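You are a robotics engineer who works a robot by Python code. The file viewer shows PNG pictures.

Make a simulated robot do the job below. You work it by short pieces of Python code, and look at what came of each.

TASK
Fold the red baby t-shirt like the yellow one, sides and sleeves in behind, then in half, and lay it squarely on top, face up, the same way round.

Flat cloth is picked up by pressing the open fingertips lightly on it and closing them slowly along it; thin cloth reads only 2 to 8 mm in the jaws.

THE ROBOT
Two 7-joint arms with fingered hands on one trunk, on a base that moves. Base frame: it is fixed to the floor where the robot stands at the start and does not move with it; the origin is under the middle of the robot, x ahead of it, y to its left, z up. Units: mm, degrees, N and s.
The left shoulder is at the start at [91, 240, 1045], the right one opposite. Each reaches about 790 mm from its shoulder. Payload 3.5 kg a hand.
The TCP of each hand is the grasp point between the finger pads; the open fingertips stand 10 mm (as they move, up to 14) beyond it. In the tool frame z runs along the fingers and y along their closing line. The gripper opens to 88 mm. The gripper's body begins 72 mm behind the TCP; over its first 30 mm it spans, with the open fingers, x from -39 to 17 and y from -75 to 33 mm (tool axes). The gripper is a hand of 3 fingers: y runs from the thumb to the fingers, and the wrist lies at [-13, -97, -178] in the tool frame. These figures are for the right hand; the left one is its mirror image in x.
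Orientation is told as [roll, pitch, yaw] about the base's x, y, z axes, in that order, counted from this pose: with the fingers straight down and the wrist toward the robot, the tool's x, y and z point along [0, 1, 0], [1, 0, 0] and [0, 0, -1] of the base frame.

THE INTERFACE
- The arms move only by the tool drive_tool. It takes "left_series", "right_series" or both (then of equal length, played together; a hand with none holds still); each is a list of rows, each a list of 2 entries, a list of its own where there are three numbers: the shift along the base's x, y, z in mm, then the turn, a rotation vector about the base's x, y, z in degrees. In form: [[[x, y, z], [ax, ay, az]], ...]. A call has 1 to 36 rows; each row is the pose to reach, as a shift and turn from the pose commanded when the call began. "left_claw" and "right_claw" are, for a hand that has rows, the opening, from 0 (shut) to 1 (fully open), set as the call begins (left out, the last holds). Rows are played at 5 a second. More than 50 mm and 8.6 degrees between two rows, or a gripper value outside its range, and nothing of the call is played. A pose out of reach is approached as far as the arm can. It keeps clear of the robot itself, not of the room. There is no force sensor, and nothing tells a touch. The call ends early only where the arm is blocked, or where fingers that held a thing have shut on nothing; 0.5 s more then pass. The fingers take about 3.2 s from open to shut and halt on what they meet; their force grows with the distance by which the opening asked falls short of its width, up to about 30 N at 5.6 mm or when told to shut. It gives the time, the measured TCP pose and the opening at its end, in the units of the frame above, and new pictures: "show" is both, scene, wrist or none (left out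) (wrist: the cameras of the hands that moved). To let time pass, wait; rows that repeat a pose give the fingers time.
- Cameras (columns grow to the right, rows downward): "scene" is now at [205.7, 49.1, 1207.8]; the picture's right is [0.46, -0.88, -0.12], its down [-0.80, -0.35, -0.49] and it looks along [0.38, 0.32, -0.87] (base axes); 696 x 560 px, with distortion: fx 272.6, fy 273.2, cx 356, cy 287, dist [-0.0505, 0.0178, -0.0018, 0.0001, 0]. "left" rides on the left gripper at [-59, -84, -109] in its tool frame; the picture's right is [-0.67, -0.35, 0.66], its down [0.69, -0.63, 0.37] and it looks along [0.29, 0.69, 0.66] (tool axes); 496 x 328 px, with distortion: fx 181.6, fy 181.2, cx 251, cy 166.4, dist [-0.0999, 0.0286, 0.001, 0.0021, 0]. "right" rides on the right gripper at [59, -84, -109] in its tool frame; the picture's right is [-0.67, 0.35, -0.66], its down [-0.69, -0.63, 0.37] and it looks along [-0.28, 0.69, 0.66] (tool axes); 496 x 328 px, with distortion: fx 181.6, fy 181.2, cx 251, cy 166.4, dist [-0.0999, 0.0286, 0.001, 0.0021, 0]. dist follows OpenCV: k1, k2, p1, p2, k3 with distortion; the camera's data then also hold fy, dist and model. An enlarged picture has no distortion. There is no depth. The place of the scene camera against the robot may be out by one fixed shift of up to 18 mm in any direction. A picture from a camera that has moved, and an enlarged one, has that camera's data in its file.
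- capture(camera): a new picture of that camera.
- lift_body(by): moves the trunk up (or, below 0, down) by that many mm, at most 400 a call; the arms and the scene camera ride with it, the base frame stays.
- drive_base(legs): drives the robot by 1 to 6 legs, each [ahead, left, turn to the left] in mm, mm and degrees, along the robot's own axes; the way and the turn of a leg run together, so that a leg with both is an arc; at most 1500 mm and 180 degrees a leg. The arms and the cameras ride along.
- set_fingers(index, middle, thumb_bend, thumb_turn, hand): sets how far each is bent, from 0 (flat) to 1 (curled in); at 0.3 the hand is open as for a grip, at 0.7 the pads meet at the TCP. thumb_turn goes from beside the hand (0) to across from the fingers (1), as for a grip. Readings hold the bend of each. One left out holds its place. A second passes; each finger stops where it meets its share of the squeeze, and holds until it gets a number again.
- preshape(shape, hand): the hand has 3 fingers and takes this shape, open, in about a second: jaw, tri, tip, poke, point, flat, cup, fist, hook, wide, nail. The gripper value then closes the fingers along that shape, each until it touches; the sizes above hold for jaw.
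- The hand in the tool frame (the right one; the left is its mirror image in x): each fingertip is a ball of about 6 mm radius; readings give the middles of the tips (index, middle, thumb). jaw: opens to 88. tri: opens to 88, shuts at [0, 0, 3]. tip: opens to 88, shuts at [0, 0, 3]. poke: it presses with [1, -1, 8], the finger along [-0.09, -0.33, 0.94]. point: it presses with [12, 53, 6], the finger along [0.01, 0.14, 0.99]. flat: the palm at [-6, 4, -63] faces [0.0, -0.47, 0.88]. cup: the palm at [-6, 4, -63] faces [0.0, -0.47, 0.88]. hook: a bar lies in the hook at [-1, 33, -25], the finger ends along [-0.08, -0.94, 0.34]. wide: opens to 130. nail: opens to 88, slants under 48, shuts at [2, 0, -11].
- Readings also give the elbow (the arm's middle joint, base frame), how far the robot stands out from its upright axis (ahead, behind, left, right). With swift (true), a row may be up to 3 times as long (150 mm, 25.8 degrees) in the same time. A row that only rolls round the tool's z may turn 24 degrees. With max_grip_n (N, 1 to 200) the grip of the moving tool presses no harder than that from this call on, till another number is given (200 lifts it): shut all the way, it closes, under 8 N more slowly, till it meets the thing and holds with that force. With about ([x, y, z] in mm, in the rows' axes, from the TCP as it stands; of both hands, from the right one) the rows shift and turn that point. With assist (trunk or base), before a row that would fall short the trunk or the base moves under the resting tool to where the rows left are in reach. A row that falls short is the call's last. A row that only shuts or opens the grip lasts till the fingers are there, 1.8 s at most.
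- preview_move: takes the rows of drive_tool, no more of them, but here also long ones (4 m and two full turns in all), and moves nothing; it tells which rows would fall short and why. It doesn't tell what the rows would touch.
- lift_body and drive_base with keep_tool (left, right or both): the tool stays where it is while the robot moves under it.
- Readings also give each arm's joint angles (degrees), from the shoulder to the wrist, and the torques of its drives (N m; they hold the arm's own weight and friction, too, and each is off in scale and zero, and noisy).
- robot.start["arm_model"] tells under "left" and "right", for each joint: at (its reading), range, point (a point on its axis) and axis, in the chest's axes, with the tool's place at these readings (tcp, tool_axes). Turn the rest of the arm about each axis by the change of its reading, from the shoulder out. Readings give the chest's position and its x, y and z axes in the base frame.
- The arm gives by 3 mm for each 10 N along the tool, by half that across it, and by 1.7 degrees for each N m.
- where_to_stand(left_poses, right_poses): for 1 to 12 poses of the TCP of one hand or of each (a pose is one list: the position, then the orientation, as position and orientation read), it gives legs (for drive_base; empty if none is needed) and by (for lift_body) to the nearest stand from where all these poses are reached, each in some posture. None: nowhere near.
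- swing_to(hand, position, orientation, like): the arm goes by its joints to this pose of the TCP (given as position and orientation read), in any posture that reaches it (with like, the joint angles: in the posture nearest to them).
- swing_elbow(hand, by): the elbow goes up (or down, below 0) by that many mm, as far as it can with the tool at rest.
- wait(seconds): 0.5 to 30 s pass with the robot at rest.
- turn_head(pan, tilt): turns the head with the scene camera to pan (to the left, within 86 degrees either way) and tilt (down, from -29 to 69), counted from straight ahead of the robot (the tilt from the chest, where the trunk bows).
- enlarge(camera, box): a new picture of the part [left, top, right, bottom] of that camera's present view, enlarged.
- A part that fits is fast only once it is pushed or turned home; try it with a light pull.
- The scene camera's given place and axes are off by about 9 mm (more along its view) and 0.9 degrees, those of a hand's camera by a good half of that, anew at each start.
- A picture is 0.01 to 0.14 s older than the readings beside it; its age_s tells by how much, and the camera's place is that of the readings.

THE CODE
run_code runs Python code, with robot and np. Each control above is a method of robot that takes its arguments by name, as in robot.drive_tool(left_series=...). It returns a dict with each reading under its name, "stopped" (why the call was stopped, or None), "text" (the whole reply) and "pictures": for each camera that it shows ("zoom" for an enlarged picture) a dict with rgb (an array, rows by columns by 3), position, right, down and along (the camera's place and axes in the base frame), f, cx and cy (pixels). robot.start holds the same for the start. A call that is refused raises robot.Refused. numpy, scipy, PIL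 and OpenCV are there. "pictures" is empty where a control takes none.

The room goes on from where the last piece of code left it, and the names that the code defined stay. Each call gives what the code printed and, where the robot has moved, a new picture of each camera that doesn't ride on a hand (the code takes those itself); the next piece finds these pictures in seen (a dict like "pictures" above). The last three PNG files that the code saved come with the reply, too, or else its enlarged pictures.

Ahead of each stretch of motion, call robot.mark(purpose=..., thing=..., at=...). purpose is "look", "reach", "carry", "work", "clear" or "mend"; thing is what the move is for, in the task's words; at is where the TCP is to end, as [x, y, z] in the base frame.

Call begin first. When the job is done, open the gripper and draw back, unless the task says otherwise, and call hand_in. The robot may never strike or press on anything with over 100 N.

Request:
begin()

```text
The code runs in /workdir/runs/start0.
time: 0.0
left_position: [444.7, 341.3, 955.3]
left_orientation: [-0.1, 0.0, 0.0]
left_width: 87.6
left_shape: jaw
left_bend: [0.3, 0.3, 0.3, 0.97]
left_fingertips: [[-4.8, 49.4, 2.1], [9.3, 50.0, 2.2], [0.0, -49.7, 1.1]]
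left_joint angles: [11.8, 92.5, 23.2, 132.0, 105.1, -92.6, 75.2]
left_joint torques: [6.01, 6.27, 7.13, -1.15, -0.34, 0.22, 0.12]
left_elbow: [137.0, 539.0, 1064.0]
right_position: [401.7, -46.1, 1043.4]
right_orientation: [0.0, 0.2, 0.1]
right_width: 87.6
right_shape: jaw
right_bend: [0.3, 0.3, 0.3, 0.97]
right_fingertips: [[5.6, 48.8, 2.1], [-9.3, 51.0, 2.2], [0.0, -50.4, 1.0]]
right_joint angles: [135.3, 58.1, -76.5, 130.7, -124.0, 108.9, -112.2]
right_joint torques: [12.39, 3.54, 4.63, -1.07, -0.46, -0.09, -0.07]
right_elbow: [329.0, -346.0, 1246.0]
trunk travel left (down, up): [-139.0, 316.0]
robot x, y, heading: [-1.5, 0.3, -0.1]
stands out: [510.0, 240.0, 610.0, 400.0]
chest position: [51.8, 1.2, 1054.3]
chest axes: [[0.965, -0.0003, -0.2624], [0.0, 1.0, -0.0011], [0.2624, 0.0011, 0.965]]
head pan, tilt: [28.4, 47.2]
at 0 s; pictures: scene
```

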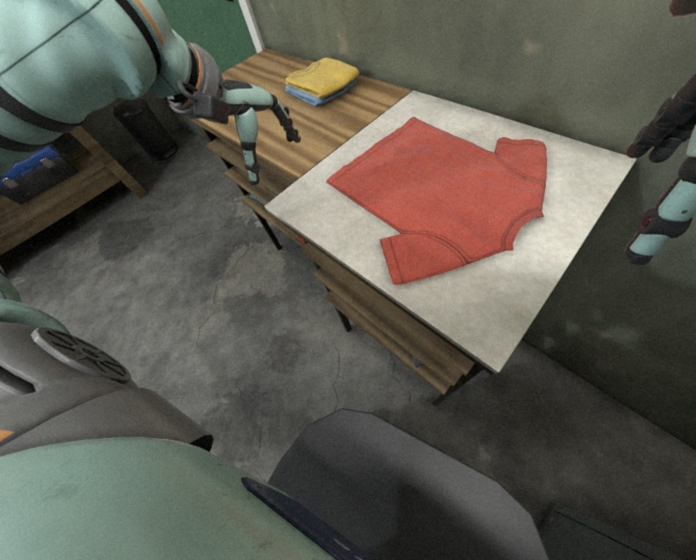

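```python
import cv2, json
from PIL import Image
print({k:v for k,v in robot.start.items() if k not in('pictures','text')})
s=robot.start['pictures']['scene']
print({k:v for k,v in s.items() if k!='rgb'})
def sv(p,n):
    Image.fromarray(p['rgb']).save(n)
r=robot.enlarge(camera='scene',box=[270,40,380,120]); z1=r['pictures']['zoom']; sv(z1,'a.png')
print({k:v for k,v in z1.items() if k!='rgb'}, z1['rgb'].shape)
r=robot.enlarge(camera='scene',box=[310,90,580,310]); z2=r['pictures']['zoom']; sv(z2,'b.png')
```

```text
{'stopped': None, 'time': 0.0, 'left_position': [444.7, 341.3, 955.3], 'left_orientation': [-0.1, 0.0, 0.0], 'left_width': 87.6, 'left_shape': 'jaw', 'left_bend': [0.3, 0.3, 0.3, 0.97], 'left_fingertips': [[-4.8, 49.4, 2.1], [9.3, 50.0, 2.2], [0.0, -49.7, 1.1]], 'left_joint angles': [11.8, 92.5, 23.2, 132.0, 105.1, -92.6, 75.2], 'left_joint torques': [6.01, 6.27, 7.13, -1.15, -0.34, 0.22, 0.12], 'left_elbow': [137.0, 539.0, 1064.0], 'right_position': [401.7, -46.1, 1043.4], 'right_orientation': [0.0, 0.2, 0.1], 'right_width': 87.6, 'right_shape': 'jaw', 'right_bend': [0.3, 0.3, 0.3, 0.97], 'right_fingertips': [[5.6, 48.8, 2.1], [-9.3, 51.0, 2.2], [0.0, -50.4, 1.0]], 'right_joint angles': [135.3, 58.1, -76.5, 130.7, -124.0, 108.9, -112.2], 'right_joint torques': [12.39, 3.54, 4.63, -1.07, -0.46, -0.09, -0.07], 'right_elbow': [329.0, -346.0, 1246.0], 'trunk travel left (down, up)': [-139.0, 316.0], 'robot x, y, heading': [-1.5, 0.3, -0.1], 'stands out': [510.0, 240.0, 610.0, 400.0], 'chest position': [51.8, 1.2, 1054.3], 'chest axes': [[0.965, -0.0003, -0.2624], [0.0, 1.0, -0.0011], [0.2624, 0.0011, 0.965]], 'head pan, tilt': [28.4, 47.2], 'arm_model': {'left': {'at': [11.79, 92.48, 23.24, 132.04, 105.13, -92.57, 75.19], 'range': [[-66.0, 170.0], [-23.0, 147.0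], [-147.0, 147.0], [2.0, 144.0], [-164.0, 164.0], [-164.0, 164.0], [-172.0, 172.0]], 'point': [[36.3, 171.8, 0.7], [40.3, 239.1, 1.2], [45.0, 329.2, 5.7], [79.5, 537.4, 32.5], [149.0, 491.6, 80.2], [260.6, 351.5, 155.8], [304.2, 351.6, 122.2]], 'axis': [[0.0012, -0.955, -0.2966], [0.9783, -0.0603, 0.1984], [-0.0515, -0.9974, -0.0496], [0.5705, 0.0114, -0.8212], [-0.5743, 0.7203, -0.389], [-0.9069, -0.2221, -0.358], [-0.7921, -0.0013, 0.6104]], 'slides': [False, False, False, False, False, False, False], 'tcp': [401.2, 339.1, 10.0], 'tool_axes': [[-0.0011, 1.0, 0.0007], [0.9642, 0.0008, 0.2653], [0.2653, 0.001, -0.9642]]}, 'right': {'at': [135.33, 58.15, -76.46, 130.66, -123.96, 108.9, -112.23], 'range': [[-66.0, 170.0], [-23.0, 147.0], [-147.0, 147.0], [2.0, 144.0], [-164.0, 164.0], [-164.0, 164.0], [-172.0, 172.0]], 'point': [[36.4, -174.2, 0.3], [50.3, -231.5, 32.9], [98.0, -273.8, 96.8], [217.6, -347.0, 256.9], [222.3, -251.4, 263.3], [196.6, -61.8, 229.0], [240.1, -61.6, 195.2]], 'axis': [[-0.0007, -0.9557, 0.2945], [0.7135, -0.2068, -0.6695], [0.5287, -0.4681, 0.7081], [-0.8013, -0.0001, 0.5982], [-0.1322, 0.9753, -0.1768], [-0.0975, 0.3294, -0.9392], [0.7898, 0.0033, -0.6134]], 'slides': [False, False, False, False, False, False, False], 'tcp': [336.6, -48.4, 82.7], 'tool_axes': [[-0.0025, 1.0, 0.0022], [0.9652, 0.0019, 0.2616], [0.2616, 0.0028, -0.9652]]}}}
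{'position': array([ 205.7,   49.1, 1207.8]), 'right': array([ 0.4589, -0.8798, -0.1238]), 'down': array([-0.8013, -0.3496, -0.4854]), 'along': array([ 0.3838,  0.3219, -0.8655]), 'f': 272.6, 'cx': 356.0, 'cy': 287.0, 'fy': 273.2, 'dist': array([-0.0505,  0.0178, -0.0018,  0.0001,  0.    ]), 'model': 'radial', 'age_s': 0.052}
{'position': array([ 205.7,   49.1, 1207.8]), 'right': array([ 0.4589, -0.8798, -0.1238]), 'down': array([-0.8013, -0.3496, -0.4854]), 'along': array([ 0.3838,  0.3219, -0.8655]), 'f': 1675.6, 'cx': 544.6, 'cy': 1578.9, 'age_s': 0.052} (562, 696, 3)
at 0 s; pictures: a.png, b.png
```

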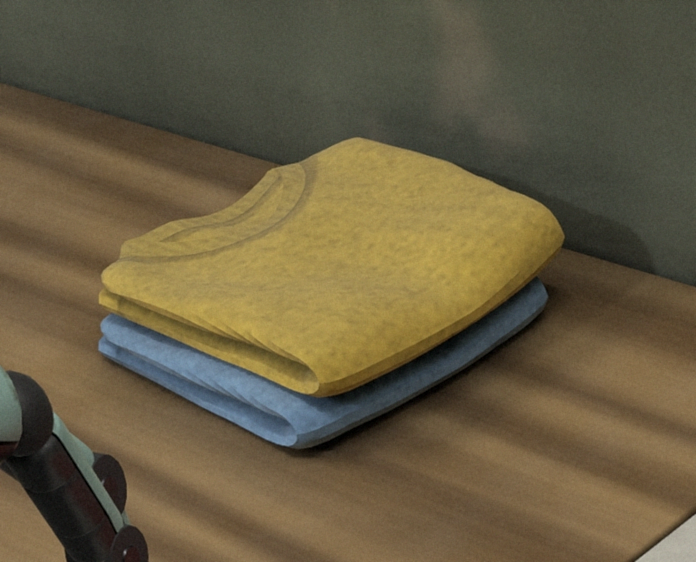

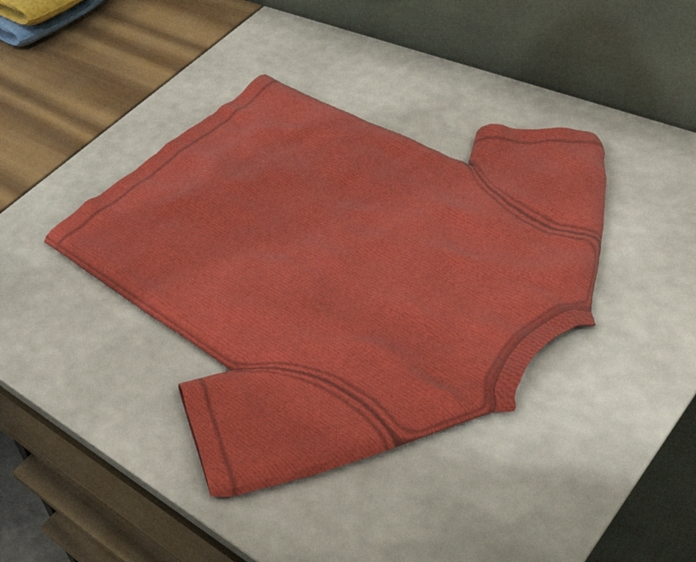

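```python
L0=robot.capture(camera='left')['pictures']['left']; R0=robot.capture(camera='right')['pictures']['right']
for p in (L0,R0): print({k:v for k,v in p.items() if k!='rgb'})
def up(p,n,k=2):
    Image.fromarray(p['rgb']).resize((p['rgb'].shape[1]*k,p['rgb'].shape[0]*k),Image.LANCZOS).save(n)
up(L0,'a.png');up(R0,'b.png')
r=robot.enlarge(camera='scene',box=[480,180,570,270]); z3=r['pictures']['zoom']; sv(z3,'c.png')
```

```text
{'position': array([ 361.3,  282.1, 1063.9]), 'right': array([-0.3492, -0.6708, -0.6543]), 'down': array([-0.6301,  0.685 , -0.366 ]), 'along': array([ 0.6936,  0.2845, -0.6618]), 'f': 181.6, 'cx': 251.0, 'cy': 166.4, 'fy': 181.2, 'dist': array([-0.0999,  0.0286,  0.001 ,  0.0021,  0.    ]), 'model': 'radial', 'age_s': 0.037}
{'position': array([ 318.3,   12.8, 1154.1]), 'right': array([ 0.3526, -0.6699,  0.6535]), 'down': array([-0.6305, -0.686 , -0.363 ]), 'along': array([ 0.6915, -0.284 , -0.6643]), 'f': 181.6, 'cx': 251.0, 'cy': 166.4, 'fy': 181.2, 'dist': array([-0.0999,  0.0286,  0.001 ,  0.0021,  0.    ]), 'model': 'radial', 'age_s': 0.04}
at 0 s; pictures: a.png, b.png, c.png
```

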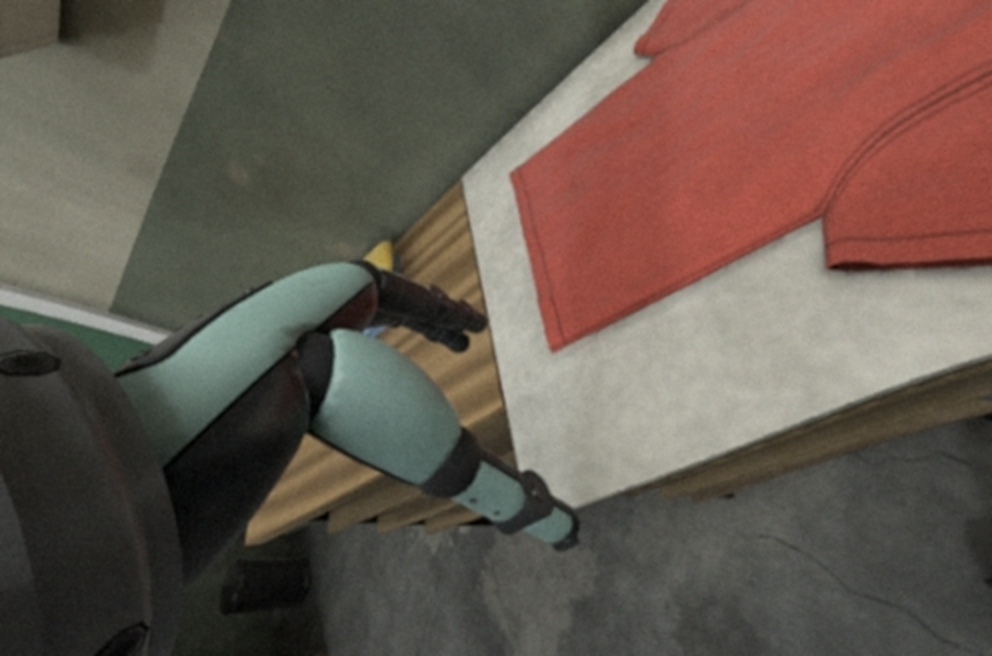

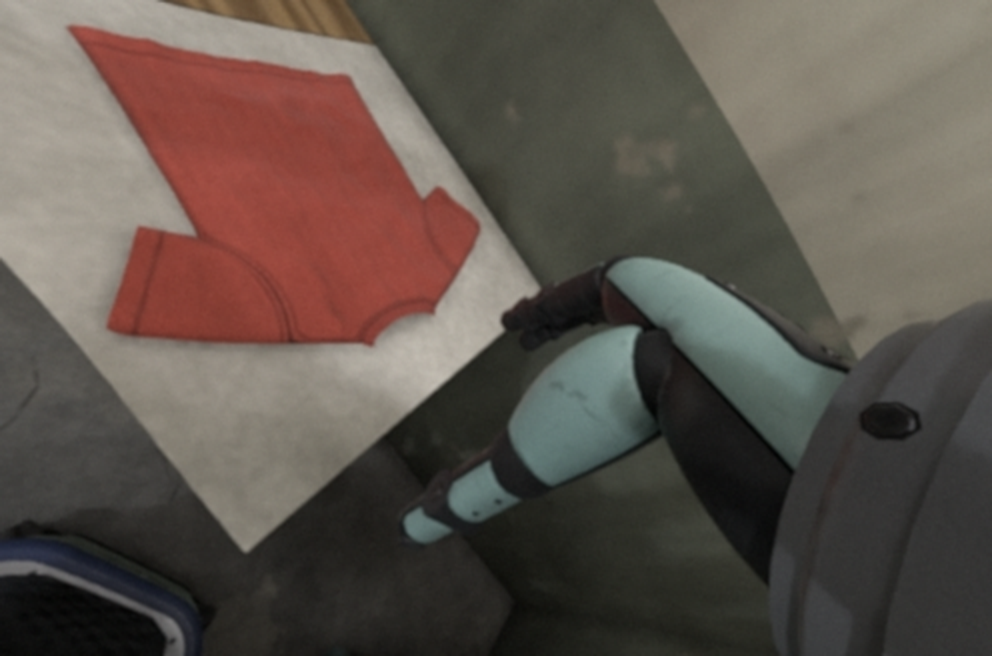

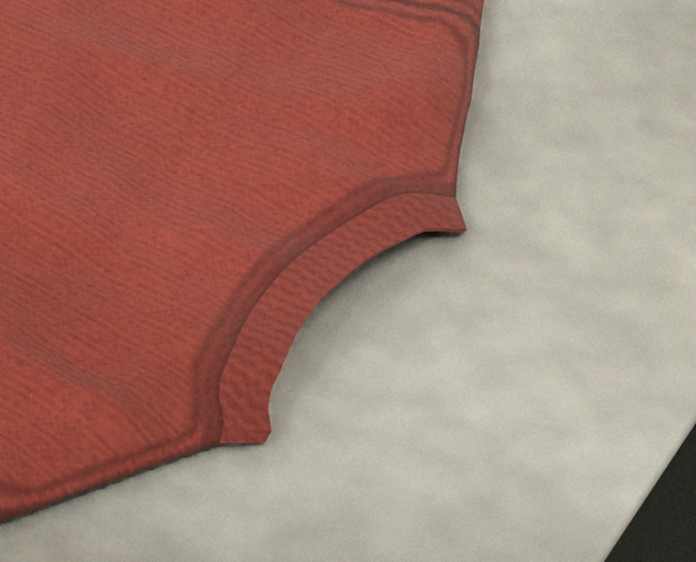

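```python
def ray(p,u,v):
    if 'dist' in p and p.get('dist') is not None:
        K=np.array([[p['f'],0,p['cx']],[0,p.get('fy',p['f']),p['cy']],[0,0,1]])
        x,y=cv2.undistortPointsIter(np.array([[[u,v]]],float),K,np.array(p['dist']),None,None,(3,100,1e-9))[0,0]
    else:
        x=(u-p['cx'])/p['f'];y=(v-p['cy'])/p['f']
    d=x*np.array(p['right'])+y*np.array(p['down'])+np.array(p['along'])
    return np.array(p['position'],float),d/np.linalg.norm(d)
def onz(p,u,v,z):
    o,d=ray(p,u,v); return o+d*(z-o[2])/d[2]
def tri(*obs):
    A=np.zeros((3,3));b=np.zeros(3);rs=[ray(*o) for o in obs]
    for o,d in rs:
        M=np.eye(3)-np.outer(d,d);A+=M;b+=M@o
    X=np.linalg.solve(A,b)
    return X.round(1),[round(float(np.linalg.norm(np.cross(X-o,d))),1) for o,d in rs]
def proj(p,X):
    X=np.atleast_2d(np.array(X,float))-p['position']
    c=np.stack([X@p['right'],X@p['down'],X@p['along']],1)
    x=c[:,0]/c[:,2];y=c[:,1]/c[:,2]
    if 'dist' in p:
        k1,k2,p1,p2,k3=p['dist'];r2=x*x+y*y;g=1+k1*r2+k2*r2*r2
        x,y=x*g+2*p1*x*y+p2*(r2+2*x*x),y*g+p1*(r2+2*y*y)+2*p2*x*y
    return np.stack([x*p['f']+p['cx'],y*p.get('fy',p['f'])+p['cy']],1)
h=lambda p,u,v:(p,(u+.5)/2-.5,(v+.5)/2-.5)
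print('hem near',tri((z2,45,241),h(L0,553,351),h(R0,69,27)))
print('hem far',tri((z2,265,75),h(L0,511,174),h(R0,349,75)))
print('sleeve near lo',tri((z2,179,385),h(L0,829,268),h(R0,139,227)))
print('sleeve near hi',tri((z2,212,497),h(R0,108,327)))
print('armpit near',tri((z2,230,370),h(L0,823,216),h(R0,197,237)))
print('collar near',tri((z2,514,411),h(R0,374,346)))
print('collar far',tri((z2,595,324),h(R0,433,314)))
print('mat far left',tri((z2,263,7),h(L0,461,180),h(R0,375,44)))
print('mat near right',tri((s,497,373),h(R0,246,552)))
print('LR', tri(h(L0,553,351),h(R0,69,27)),tri(h(L0,511,174),h(R0,349,75)),tri(h(L0,829,268),h(R0,139,227)),tri(h(L0,461,180),h(R0,375,44)))
```

```text
hem near (array([542.8, 344.9, 842.3]), [12.2, 4.5, 9.2])
hem far (array([794.1, 264. , 842.4]), [15.0, 7.0, 8.1])
sleeve near lo (array([453.5, 187.2, 838.9]), [12.0, 4.6, 9.4])
sleeve near hi (array([376. , 122.1, 872.1]), [5.1, 5.1])
armpit near (array([480. , 161.9, 836.3]), [12.0, 4.4, 9.2])
collar near (array([465.3,  -3. , 908.7]), [2.6, 2.6])
collar far (array([497.3, -17.8, 945.2]), [1.7, 1.7])
mat far left (array([930. , 319.2, 829. ]), [14.1, 5.9, 8.3])
mat near right (array([320.9, -31.1, 867.3]), [0.7, 0.7])
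LR (array([545.2, 349.8, 829.1]), [2.5, 2.5]) (array([788.6, 265. , 837. ]), [0.5, 0.5]) (array([451.8, 187.1, 827.7]), [2.4, 2.4]) (array([920.9, 319.3, 825.7]), [0.7, 0.7])
at 0 s; pictures: none, as the robot has not moved
```

```python
def Z(cam,box,n=None):
    p=robot.enlarge(camera=cam,box=box)['pictures']['zoom']
    if n: sv(p,n)
    return p
zl=Z('scene',[220,100,320,190],'a.png'); zr=Z('scene',[600,120,696,280],'b.png')
from scipy.spatial.transform import Rotation as Rot
R0m=np.array([[0,1,0],[1,0,0],[0,0,-1]],float).T
def Rtool(o): return Rot.from_euler('xyz',o,degrees=True).as_matrix()@R0m
st=robot.start
for hnd,z in(('left',zl),('right',zr)):
    T=np.array(st[hnd+'_position'])+np.array(st[hnd+'_fingertips'])@Rtool(st[hnd+'_orientation']).T
    print(hnd,T,proj(z,T),z['rgb'].shape,z['f'])
```

```text
left [[494.1        336.49634212 953.20838077]
 [494.7        350.59614611 953.0837718 ]
 [395.         341.29808014 954.20000168]] [[531.38647134 342.83154075]
 [489.15064766 331.57815949]
 [287.72827463 591.72102398]] (562, 696, 3) 1631.7
right [[ 450.48252417  -40.41484982 1041.129669  ]
 [ 452.70816375  -55.31098803 1041.02199018]
 [ 351.29689317  -46.18797011 1042.57593492]] [[374.92549132 211.98292566]
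 [456.19400334 220.69949256]
 [380.54514013 566.0275272 ]] (562, 696, 3) 926.4
at 0 s; pictures: a.png, b.png
```

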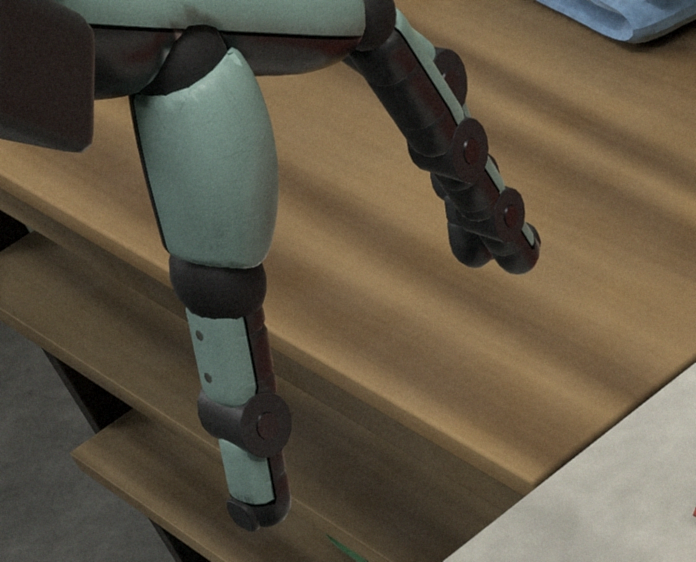

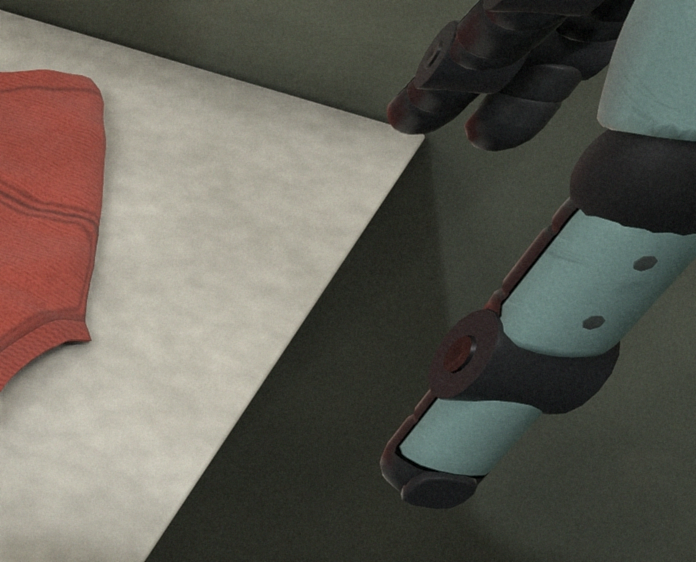

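```python
zl1=Z('left',[215,60,435,200],'a.png'); zr1=Z('right',[20,0,260,190],'b.png'); zl2=Z('left',[190,120,320,290],'c.png')
print(zl1['rgb'].shape)
T=np.array(st['left_position'])+np.array(st['left_fingertips'])@Rtool(st['left_orientation']).T
print(proj(zl2,T))
```

```text
(324, 496, 3)
[[221.61359536  75.60597994]
 [204.97464631  92.5077008 ]
 [300.20191285 260.71605713]]
at 0 s; pictures: a.png, b.png, c.png
```

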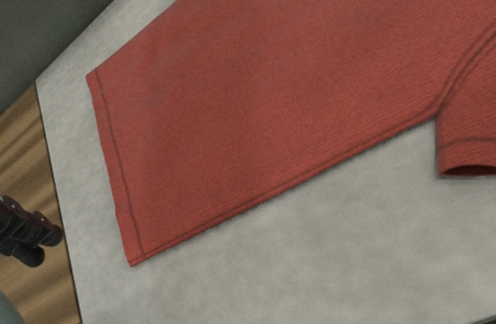

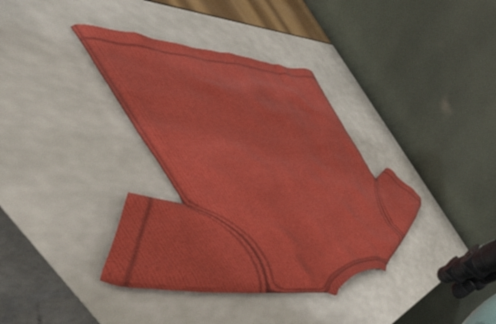

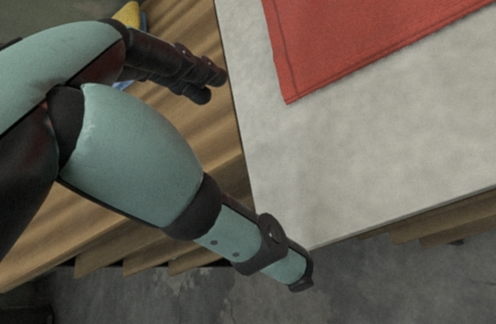

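```python
zr2=Z('right',[110,130,300,290],'a.png'); zs2=Z('scene',[370,230,530,385],'b.png'); zs3=Z('scene',[255,80,435,220],'c.png')
T=np.array(st['right_position'])+np.array(st['right_fingertips'])@Rtool(st['right_orientation']).T
print(proj(zr2,T))
```

```text
[[359.82135624  61.8322856 ]
 [378.65189325  78.16933971]
 [279.36169459 251.88121925]]
at 0 s; pictures: a.png, b.png, c.png
```

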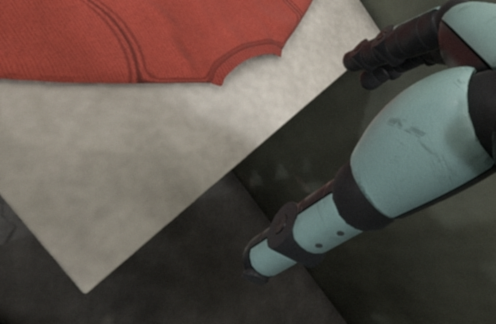

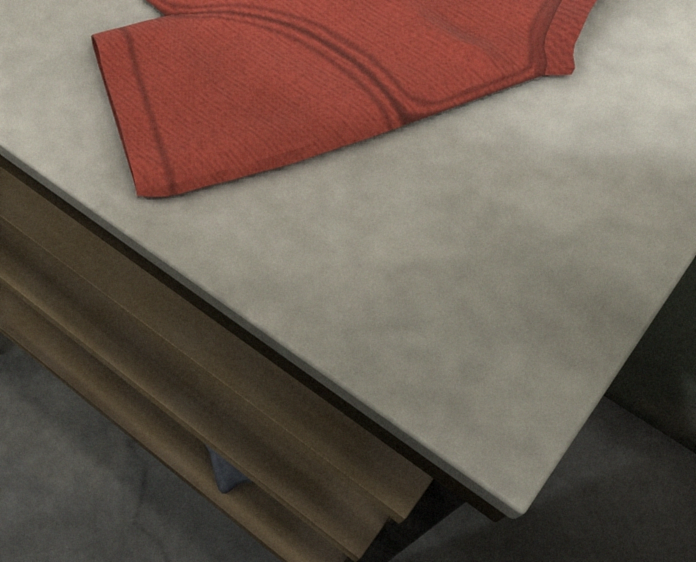

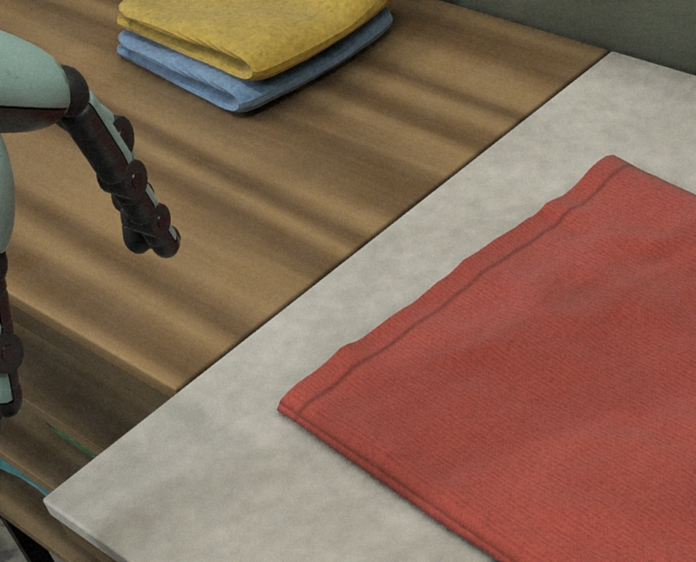

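```python
from scipy.optimize import least_squares
def tips(r,hnd): return np.array(r[hnd+'_position'])+np.array(r[hnd+'_fingertips'])@Rtool(r[hnd+'_orientation']).T
TL,TR=tips(st,'left'),tips(st,'right')
def corr(p,x):
    Rc=np.stack([p['right'],p['down'],p['along']],1)
    q=dict(p); q['position']=p['position']+Rc@x[:3]
    R2=Rc@Rot.from_rotvec(x[3:6],degrees=True).as_matrix()
    q['right'],q['down'],q['along']=R2.T
    return q
known=[('s',zl,519,255,TL[0],5),('s',zl,470,248,TL[1],5),('s',zl,265,503,TL[2],9),
('s',zr,411,113,TR[0],4),('s',zr,491,127,TR[1],4),('s',zr,415,468,TR[2],10),
('l',zl2,218,77,TL[0],2.5),('l',zl2,202,95,TL[1],2.5),('l',zl2,299,270,TL[2],6),
('r',zr2,353,62,TR[0],2.5),('r',zr2,370,80,TR[1],2.5),('r',zr2,261,262,TR[2],6)]
feat={'hemN':[('s',zs3,278,409),('l',zl1,130.5,266),('r',zr1,71,26)],
'hemF':[('s',zs3,611,155),('l',zl1,85.5,76),('r',zr1,312,70)],
'slvNlo':[('s',zs2,92,36),('l',zl1,440,172),('r',zr1,128,193)],
'slvNhi':[('s',zs2,138,197),('r',zr1,101,280)],
'colN':[('s',zs2,573,74),('r',zr2,221,86)],
'colF':[('s',zr,90,340),('r',zr2,281,55)],
'pitN':[('s',z2,230,370),('l',zl1,436,116),('r',zr1,184,203)],
'seamN':[('s',zs2,402,125),('r',zr2,140,82)],
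'mFL':[('s',zs3,611,52),('l',zl1,35,80),('r',zr1,333,44)],
'mNR':[('s',zs2,524,512),('r',zr2,85,293)],
'mNL':[('s',zs3,44,499)],
'mFR':[('s',zr,424,136)],
}
names=list(feat)
def res(x):
    c={'s':x[0:6],'l':x[6:12],'r':x[12:18]};zm=x[18];P=x[19:].reshape(-1,3);o=[]
    for k,p,u,v,X,sg in known: o+=list((proj(corr(p,c[k]),X)[0]-[u,v])/sg)
    for n,X in zip(names,P):
        for k,p,u,v in feat[n]: o+=list((proj(corr(p,c[k]),X)[0]-[u,v])/(2 if k=='s' else 1.2))
        o.append((X[2]-zm)/0.3 if n[0]=='m' else (X[2]-zm-4)/3)
    o+=list(c['s']/[12,12,14,.6,.6,.6])+list(c['l']/[3,3,4,.35,.35,.35])+list(c['r']/[3,3,4,.35,.35,.35])
    return np.array(o)
x0=np.r_[np.zeros(18),825,np.concatenate([onz(feat[n][0][1],*feat[n][0][2:],830) for n in names])]
sol=least_squares(res,x0);x=sol.x
np.set_printoptions(precision=1,suppress=True,linewidth=150)
print(x[:18].reshape(3,6).round(2),x[18],sol.cost)
for n,X in zip(names,x[19:].reshape(-1,3)):print(n,X)
print(res(x))
print(np.sqrt(np.diag(np.linalg.inv(sol.jac.T@sol.jac)))[:19])
CAL={'scene':x[:6].copy(),'left':x[6:12].copy(),'right':x[12:18].copy()};ZM=x[18]
print(corr(s,CAL['scene'])['position']-s['position'])
```

```text
[[ 2.8 16.6  9.2 -0.1 -0.1 -0.1]
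 [ 1.4 -1.1  1.5 -0.   0.  -0.1]
 [ 4.5 -1.   3.3 -0.2  0.1  0.1]] 819.2452459063651 12.00096973976914
hemN [553.  351.6 821.9]
hemF [812.1 265.5 826.5]
slvNlo [456.8 185.2 825.2]
slvNhi [387.2 130.6 822.1]
colN [517.5 -16.8 823.4]
colF [606.7 -46.7 822.8]
pitN [483.9 158.8 821.9]
seamN [466.5  40.3 821.3]
mFL [938.  315.6 819.2]
mNR [325.1 -44.3 819.3]
mNL [452.7 440.5 819.2]
mFR [ 810.3 -172.   819.2]
[-0.7  0.4  0.6 -0.3 -0.1  0.1 -0.6  1.   0.9 -0.7  0.7 -0.   0.3  0.2  0.  -0.3 -0.4 -0.6 -0.9  0.1  0.1 -0.5  0.4 -0.5  0.1  0.3  0.4  0.   0.3
 -0.8 -0.4  0.1  0.4 -0.6  0.3  0.3  0.5  1.1 -0.   0.5  0.2  0.4  0.7 -0.9  0.6  0.1 -0.4 -0.2  0.4 -0.4 -0.2 -0.1  0.2  0.2  0.1 -0.2 -0.5  0.1
  0.8 -0.1  0.1  0.2 -0.2 -0.3 -0.4  0.  -0.4  0.6 -0.4 -0.8 -0.  -0.7 -0.1 -0.2  0.1 -0.2 -0.3  0.1 -0.  -0.8  0.   0.9  0.5  0.1 -0.  -0.   0.
  0.   0.   0.   0.2  1.4  0.7 -0.1 -0.1 -0.1  0.5 -0.4  0.4 -0.1  0.1 -0.2  1.5 -0.3  0.8 -0.6  0.4  0.2]
[2.2 1.3 0.9 0.2 0.3 0.2 1.2 1.1 2.3 0.2 0.3 0.3 1.1 1.  1.7 0.2 0.2 0.2 3.2]
[ -8.5  -5.3 -16.4]
at 0 s; pictures: none, as the robot has not moved
```

```python
def ortho(ps,z,xr,yr,k=1.5,name=None,grid=50,marks=()):
    # image: up = +x, left = +y
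    H=int((xr[1]-xr[0])*k);W=int((yr[1]-yr[0])*k)
    X,Y=np.meshgrid(xr[1]-np.arange(H)/k,yr[1]-np.arange(W)/k,indexing='ij')
    P=np.stack([X.ravel(),Y.ravel(),np.full(X.size,z)],1)
    out=np.zeros((H,W,3),np.uint8)
    for p in ps:
        uv=proj(p,P).reshape(H,W,2).astype(np.float32)
        hh,ww=p['rgb'].shape[:2]
        m=(uv[...,0]>=0)&(uv[...,0]<=ww-1)&(uv[...,1]>=0)&(uv[...,1]<=hh-1)&(((P-p['position'])@p['along']).reshape(H,W)>0)
        im=cv2.remap(np.ascontiguousarray(p['rgb']),uv[...,0],uv[...,1],cv2.INTER_CUBIC)
        out[m]=im[m]
    o2=out.copy()
    if grid:
        for gx in range(int(np.ceil(xr[0]/grid))*grid,int(xr[1]),grid):
            r=int((xr[1]-gx)*k);cv2.line(o2,(0,r),(W,r),(0,255,255),1);cv2.putText(out,str(gx),(2,r-2),0,.4,(255,255,255),1);cv2.putText(o2,str(gx),(2,r-2),0,.4,(255,255,255),1)
        for gy in range(int(np.ceil(yr[0]/grid))*grid,int(yr[1]),grid):
            c=int((yr[1]-gy)*k);cv2.line(o2,(c,0),(c,H),(0,255,255),1);cv2.putText(out,str(gy),(c+2,12),0,.4,(255,255,255),1);cv2.putText(o2,str(gy),(c+2,12),0,.4,(255,255,255),1)
        out=(out*.75+o2*.25).astype(np.uint8)
    for m in marks: cv2.circle(out,(int((yr[1]-m[1])*k),int((xr[1]-m[0])*k)),3,(0,0,255),-1)
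    if name: Image.fromarray(out).save(name)
    return out
cs=lambda p:corr(p,CAL['scene'])
_=ortho([cs(s),cs(z2),cs(z1)],822,(280,1100),(-220,950),1,'a.png')
_=ortho([cs(s),cs(z2)],823,(330,900),(-120,420),1.8,'b.png')
zy=Z('scene',[278,50,366,112],'c.png')
```

```text
at 0 s; pictures: a.png, b.png, c.png
```

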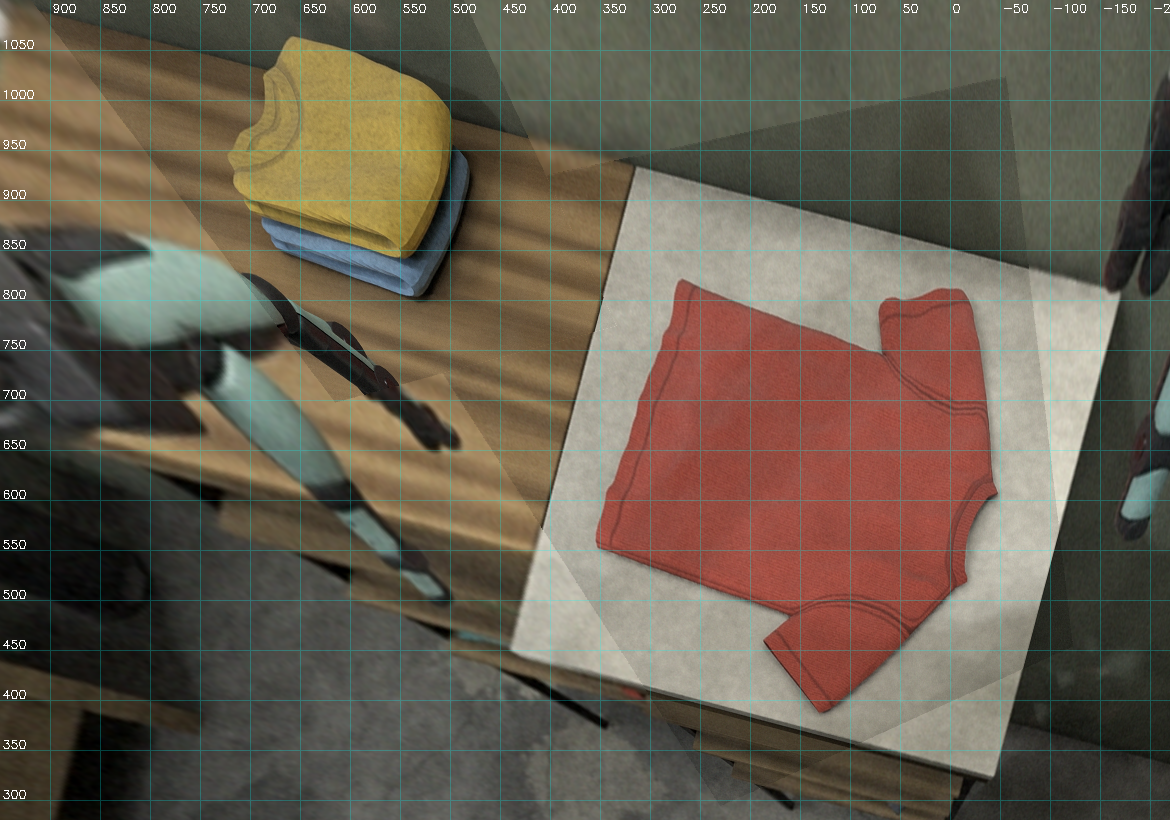

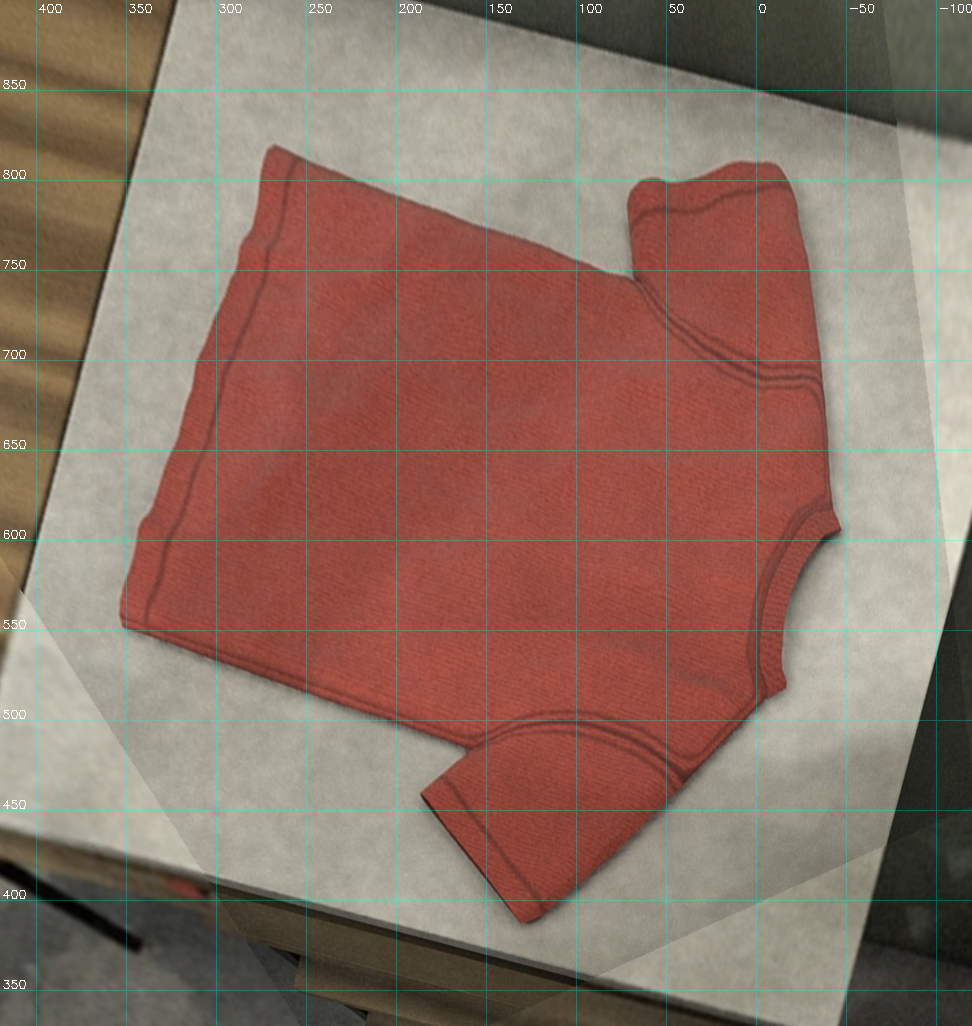

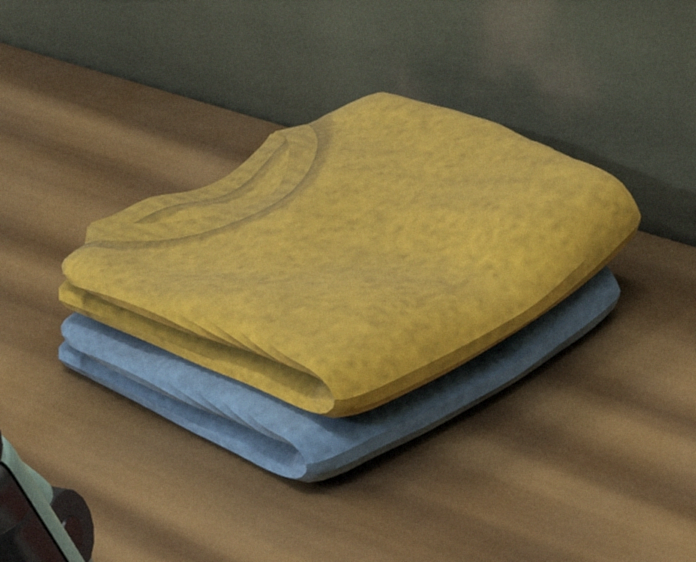

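```python
S=cs(s)
for zz in (200,300,400): print('base front',zz,onz(S,340,409,zz),onz(S,470,470,zz),onz(S,300,432,zz))
print('bench leg',onz(S,143,196,0),'desk legs',onz(S,280,249,0),onz(S,349,330,0),onz(S,436,403,0),'black',onz(S,170,157,0))
print('desk edge',onz(cs(zs3),178,391,811),onz(cs(zs3),15,305,811))
print('wall floor',onz(S,530,343,0),onz(S,690,445,0))
for nm,(u,v) in dict(NR=(305,482),FR=(615,310),NL=(60,365)).items(): print(nm,onz(cs(zy),u,v,814))
for zz in (850,860,870): print(zz,[onz(cs(zy),u,v,zz) for u,v in((333,400),(638,215),(382,93),(63,265))])
ang=-19.0
U=np.array([np.cos(np.radians(ang)),np.sin(np.radians(ang)),0]);V=np.array([-U[1],U[0],0]);O=np.array([563.9,-32.7,0])
def W(u,v,z): return O+u*U+v*V+[0,0,z]
def toW(X): X=np.array(X,float);return np.array([(X-O)@U,(X-O)@V,X[2]])
def RW(tilt=0,yaw=0,roll=0):
    # yaw about z, then tilt about V (positive: fingers point away from robot, +u), roll about U (positive: fingers point to +v)
    return (Rot.from_euler('z',ang,degrees=True)*Rot.from_euler('x',roll,degrees=True)*Rot.from_euler('y',-tilt,degrees=True)*Rot.from_euler('z',yaw,degrees=True)).as_matrix()@R0m
def eul(R): return Rot.from_matrix(R@R0m.T).as_euler('xyz',degrees=True)
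def P6(p,R): return [float(a) for a in list(p)+list(eul(R))]
print(RW(30)[:,2],RW(0,0,30)[:,2], toW([0,0,0]))
Lp=[P6(W(-125,345,828),RW(30)),P6(W(-30,345,840),RW(-40)),P6(W(125,345,828),RW(0)),P6(W(30,345,840),RW(50))]
Rp=[P6(W(-190,120,828),RW(30)),P6(W(40,120,840),RW(-30)),P6(W(195,120,828),RW(0)),P6(W(-40,120,840),RW(50))]
r=robot.where_to_stand(left_poses=Lp,right_poses=Rp);print(r['text'])
```

```text
base front 200 [190.5 242.8 200. ] [ 218.6 -191.6  200. ] [ 64.9 328.8 200. ]
base front 300 [191.2 222.7 300. ] [ 216.5 -167.8  300. ] [ 78.3 300.  300. ]
base front 400 [191.8 202.6 400. ] [ 214.3 -144.1  400. ] [ 91.6 271.3 400. ]
bench leg [ 764.  2321.4    0. ] desk legs [ 767.1 1007.9    0. ] [506.8 411.7   0. ] [383.4 -52.9   0. ] black [1185.4 2479.     0. ]
desk edge [557.5 425.2 811. ] [590.7 574.4 811. ]
wall floor [ 780.9 -324.     0. ] [ 635.  -863.4    0. ]
NR [816.5 544.1 814. ]
FR [944.1 489.  814. ]
NL [863.1 683.9 814. ]
850 [array([802.1, 513.3, 850. ]), array([931.4, 468.3, 850. ]), array([997.1, 610.8, 850. ]), array([859. , 663.5, 850. ])]
860 [array([784.4, 499.5, 860. ]), array([909.9, 455.9, 860. ]), array([973.7, 594.2, 860. ]), array([839.6, 645.4, 860. ])]
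870 [array([766.6, 485.8, 870. ]), array([888.4, 443.5, 870. ]), array([950.2, 577.6, 870. ]), array([820.2, 627.2, 870. ])]
[ 0.5 -0.2 -0.9] [ 0.2  0.5 -0.9] [-543.8 -152.7    0. ]
legs: [[75.0, 150.0, 0.0]]
by: 0.0
at 0 s; pictures: scene
```

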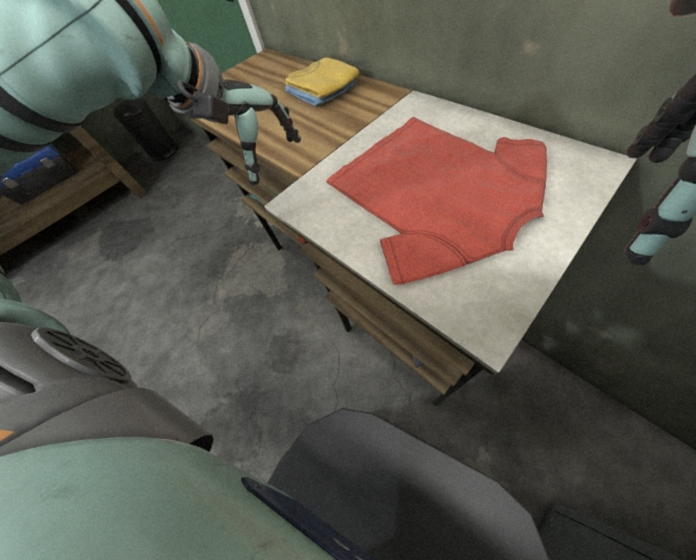

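```python
robot.mark(purpose='reach',thing='red baby t-shirt',at=[float(a) for a in W(-125,345,900)])
r=robot.drive_base(legs=[[70,355,-17]]);print(r['text'])
s1=r['pictures']['scene'];print({k:v for k,v in s1.items() if k!='rgb'})
L1=robot.capture(camera='left')['pictures']['left']; R1=robot.capture(camera='right')['pictures']['right']
up(L1,'a.png');up(R1,'b.png');last=r
```

```text
time: 2.8
left_position: [648.2, 535.0, 954.9]
left_orientation: [-0.2, 0.1, -17.1]
left_width: 87.6
left_shape: jaw
left_bend: [0.3, 0.3, 0.3, 0.97]
left_fingertips: [[-4.8, 49.4, 2.1], [9.3, 50.0, 2.2], [0.0, -49.7, 1.1]]
left_joint angles: [11.8, 92.5, 23.2, 131.9, 105.2, -92.5, 75.1]
left_joint torques: [6.81, 6.44, 6.98, -0.67, -0.25, 0.22, 0.09]
left_elbow: [412.0, 814.0, 1064.0]
right_position: [492.7, 177.6, 1043.4]
right_orientation: [-0.1, 0.3, -17.1]
right_width: 87.7
right_shape: jaw
right_bend: [0.3, 0.3, 0.3, 0.97]
right_fingertips: [[5.6, 48.8, 2.1], [-9.3, 51.0, 2.2], [0.0, -50.4, 1.0]]
right_joint angles: [135.4, 58.1, -76.5, 130.5, -123.9, 108.9, -112.4]
right_joint torques: [12.71, 4.18, 5.01, -0.9, -0.38, -0.02, -0.09]
right_elbow: [334.0, -88.0, 1246.0]
trunk travel left (down, up): [-139.0, 316.0]
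robot x, y, heading: [116.6, 340.4, -17.2]
stands out: [510.0, 240.0, 610.0, 400.0]
chest position: [172.1, 326.2, 1054.3]
chest axes: [[0.9216, -0.2856, -0.2627], [0.2954, 0.9554, -0.0021], [0.2516, -0.0757, 0.9649]]
head pan, tilt: [28.4, 47.2]
{'position': array([ 333.4,  326.6, 1207.7]), 'right': array([ 0.2, -1. , -0.1]), 'down': array([-0.9, -0.1, -0.5]), 'along': array([ 0.5,  0.2, -0.9]), 'f': 272.6, 'cx': 356.0, 'cy': 287.0, 'fy': 273.2, 'dist': array([-0.1,  0. , -0. ,  0. ,  0. ]), 'model': 'radial', 'age_s': 0.054}
at 3 s; pictures: scene, a.png, b.png
```

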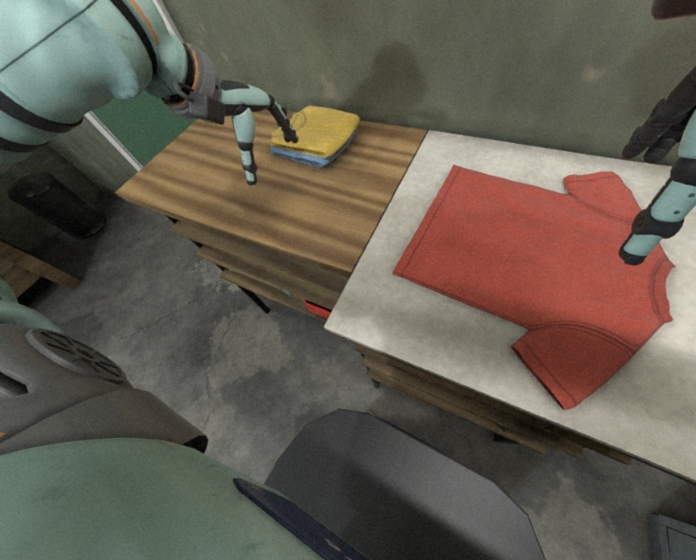

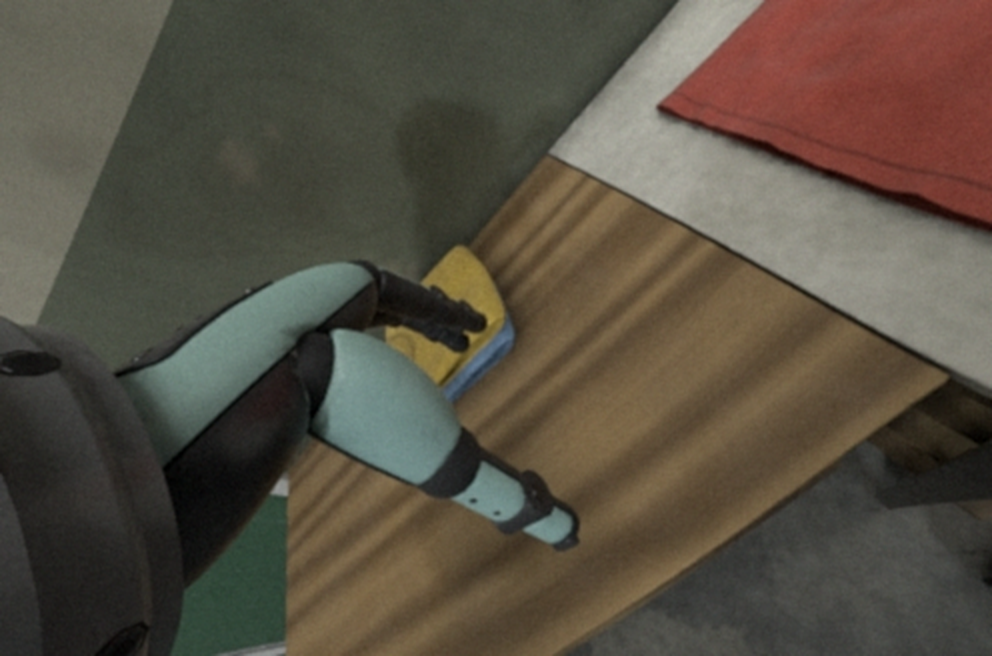

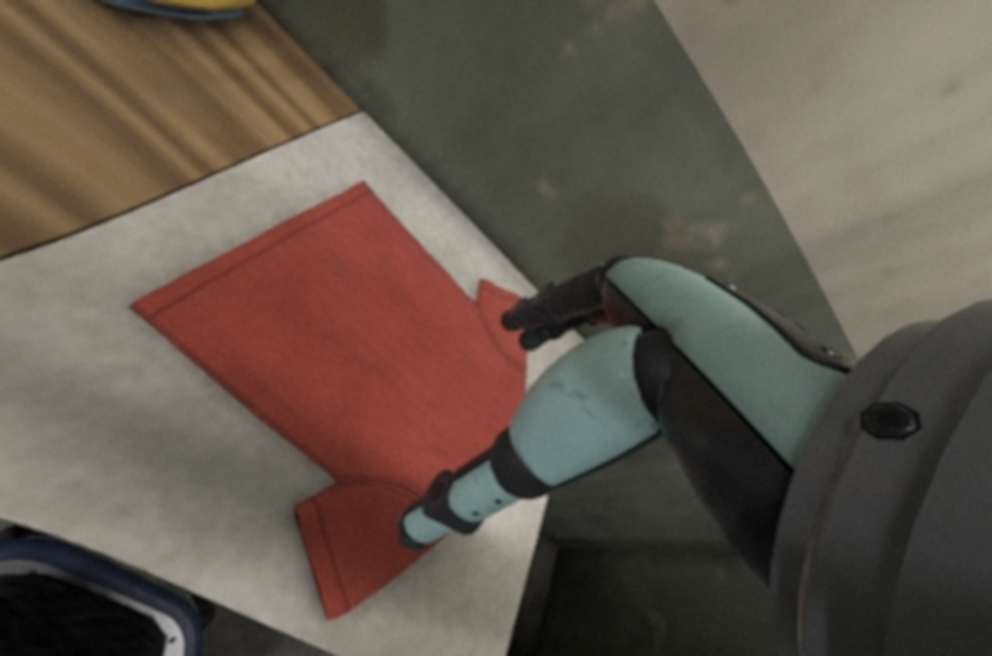

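```python
zy1=Z('scene',[262,95,368,175],'a.png'); zt1=Z('scene',[315,115,525,345],'b.png'); zt2=Z('scene',[495,255,690,420],'c.png')
```

```text
at 3 s; pictures: a.png, b.png, c.png
```

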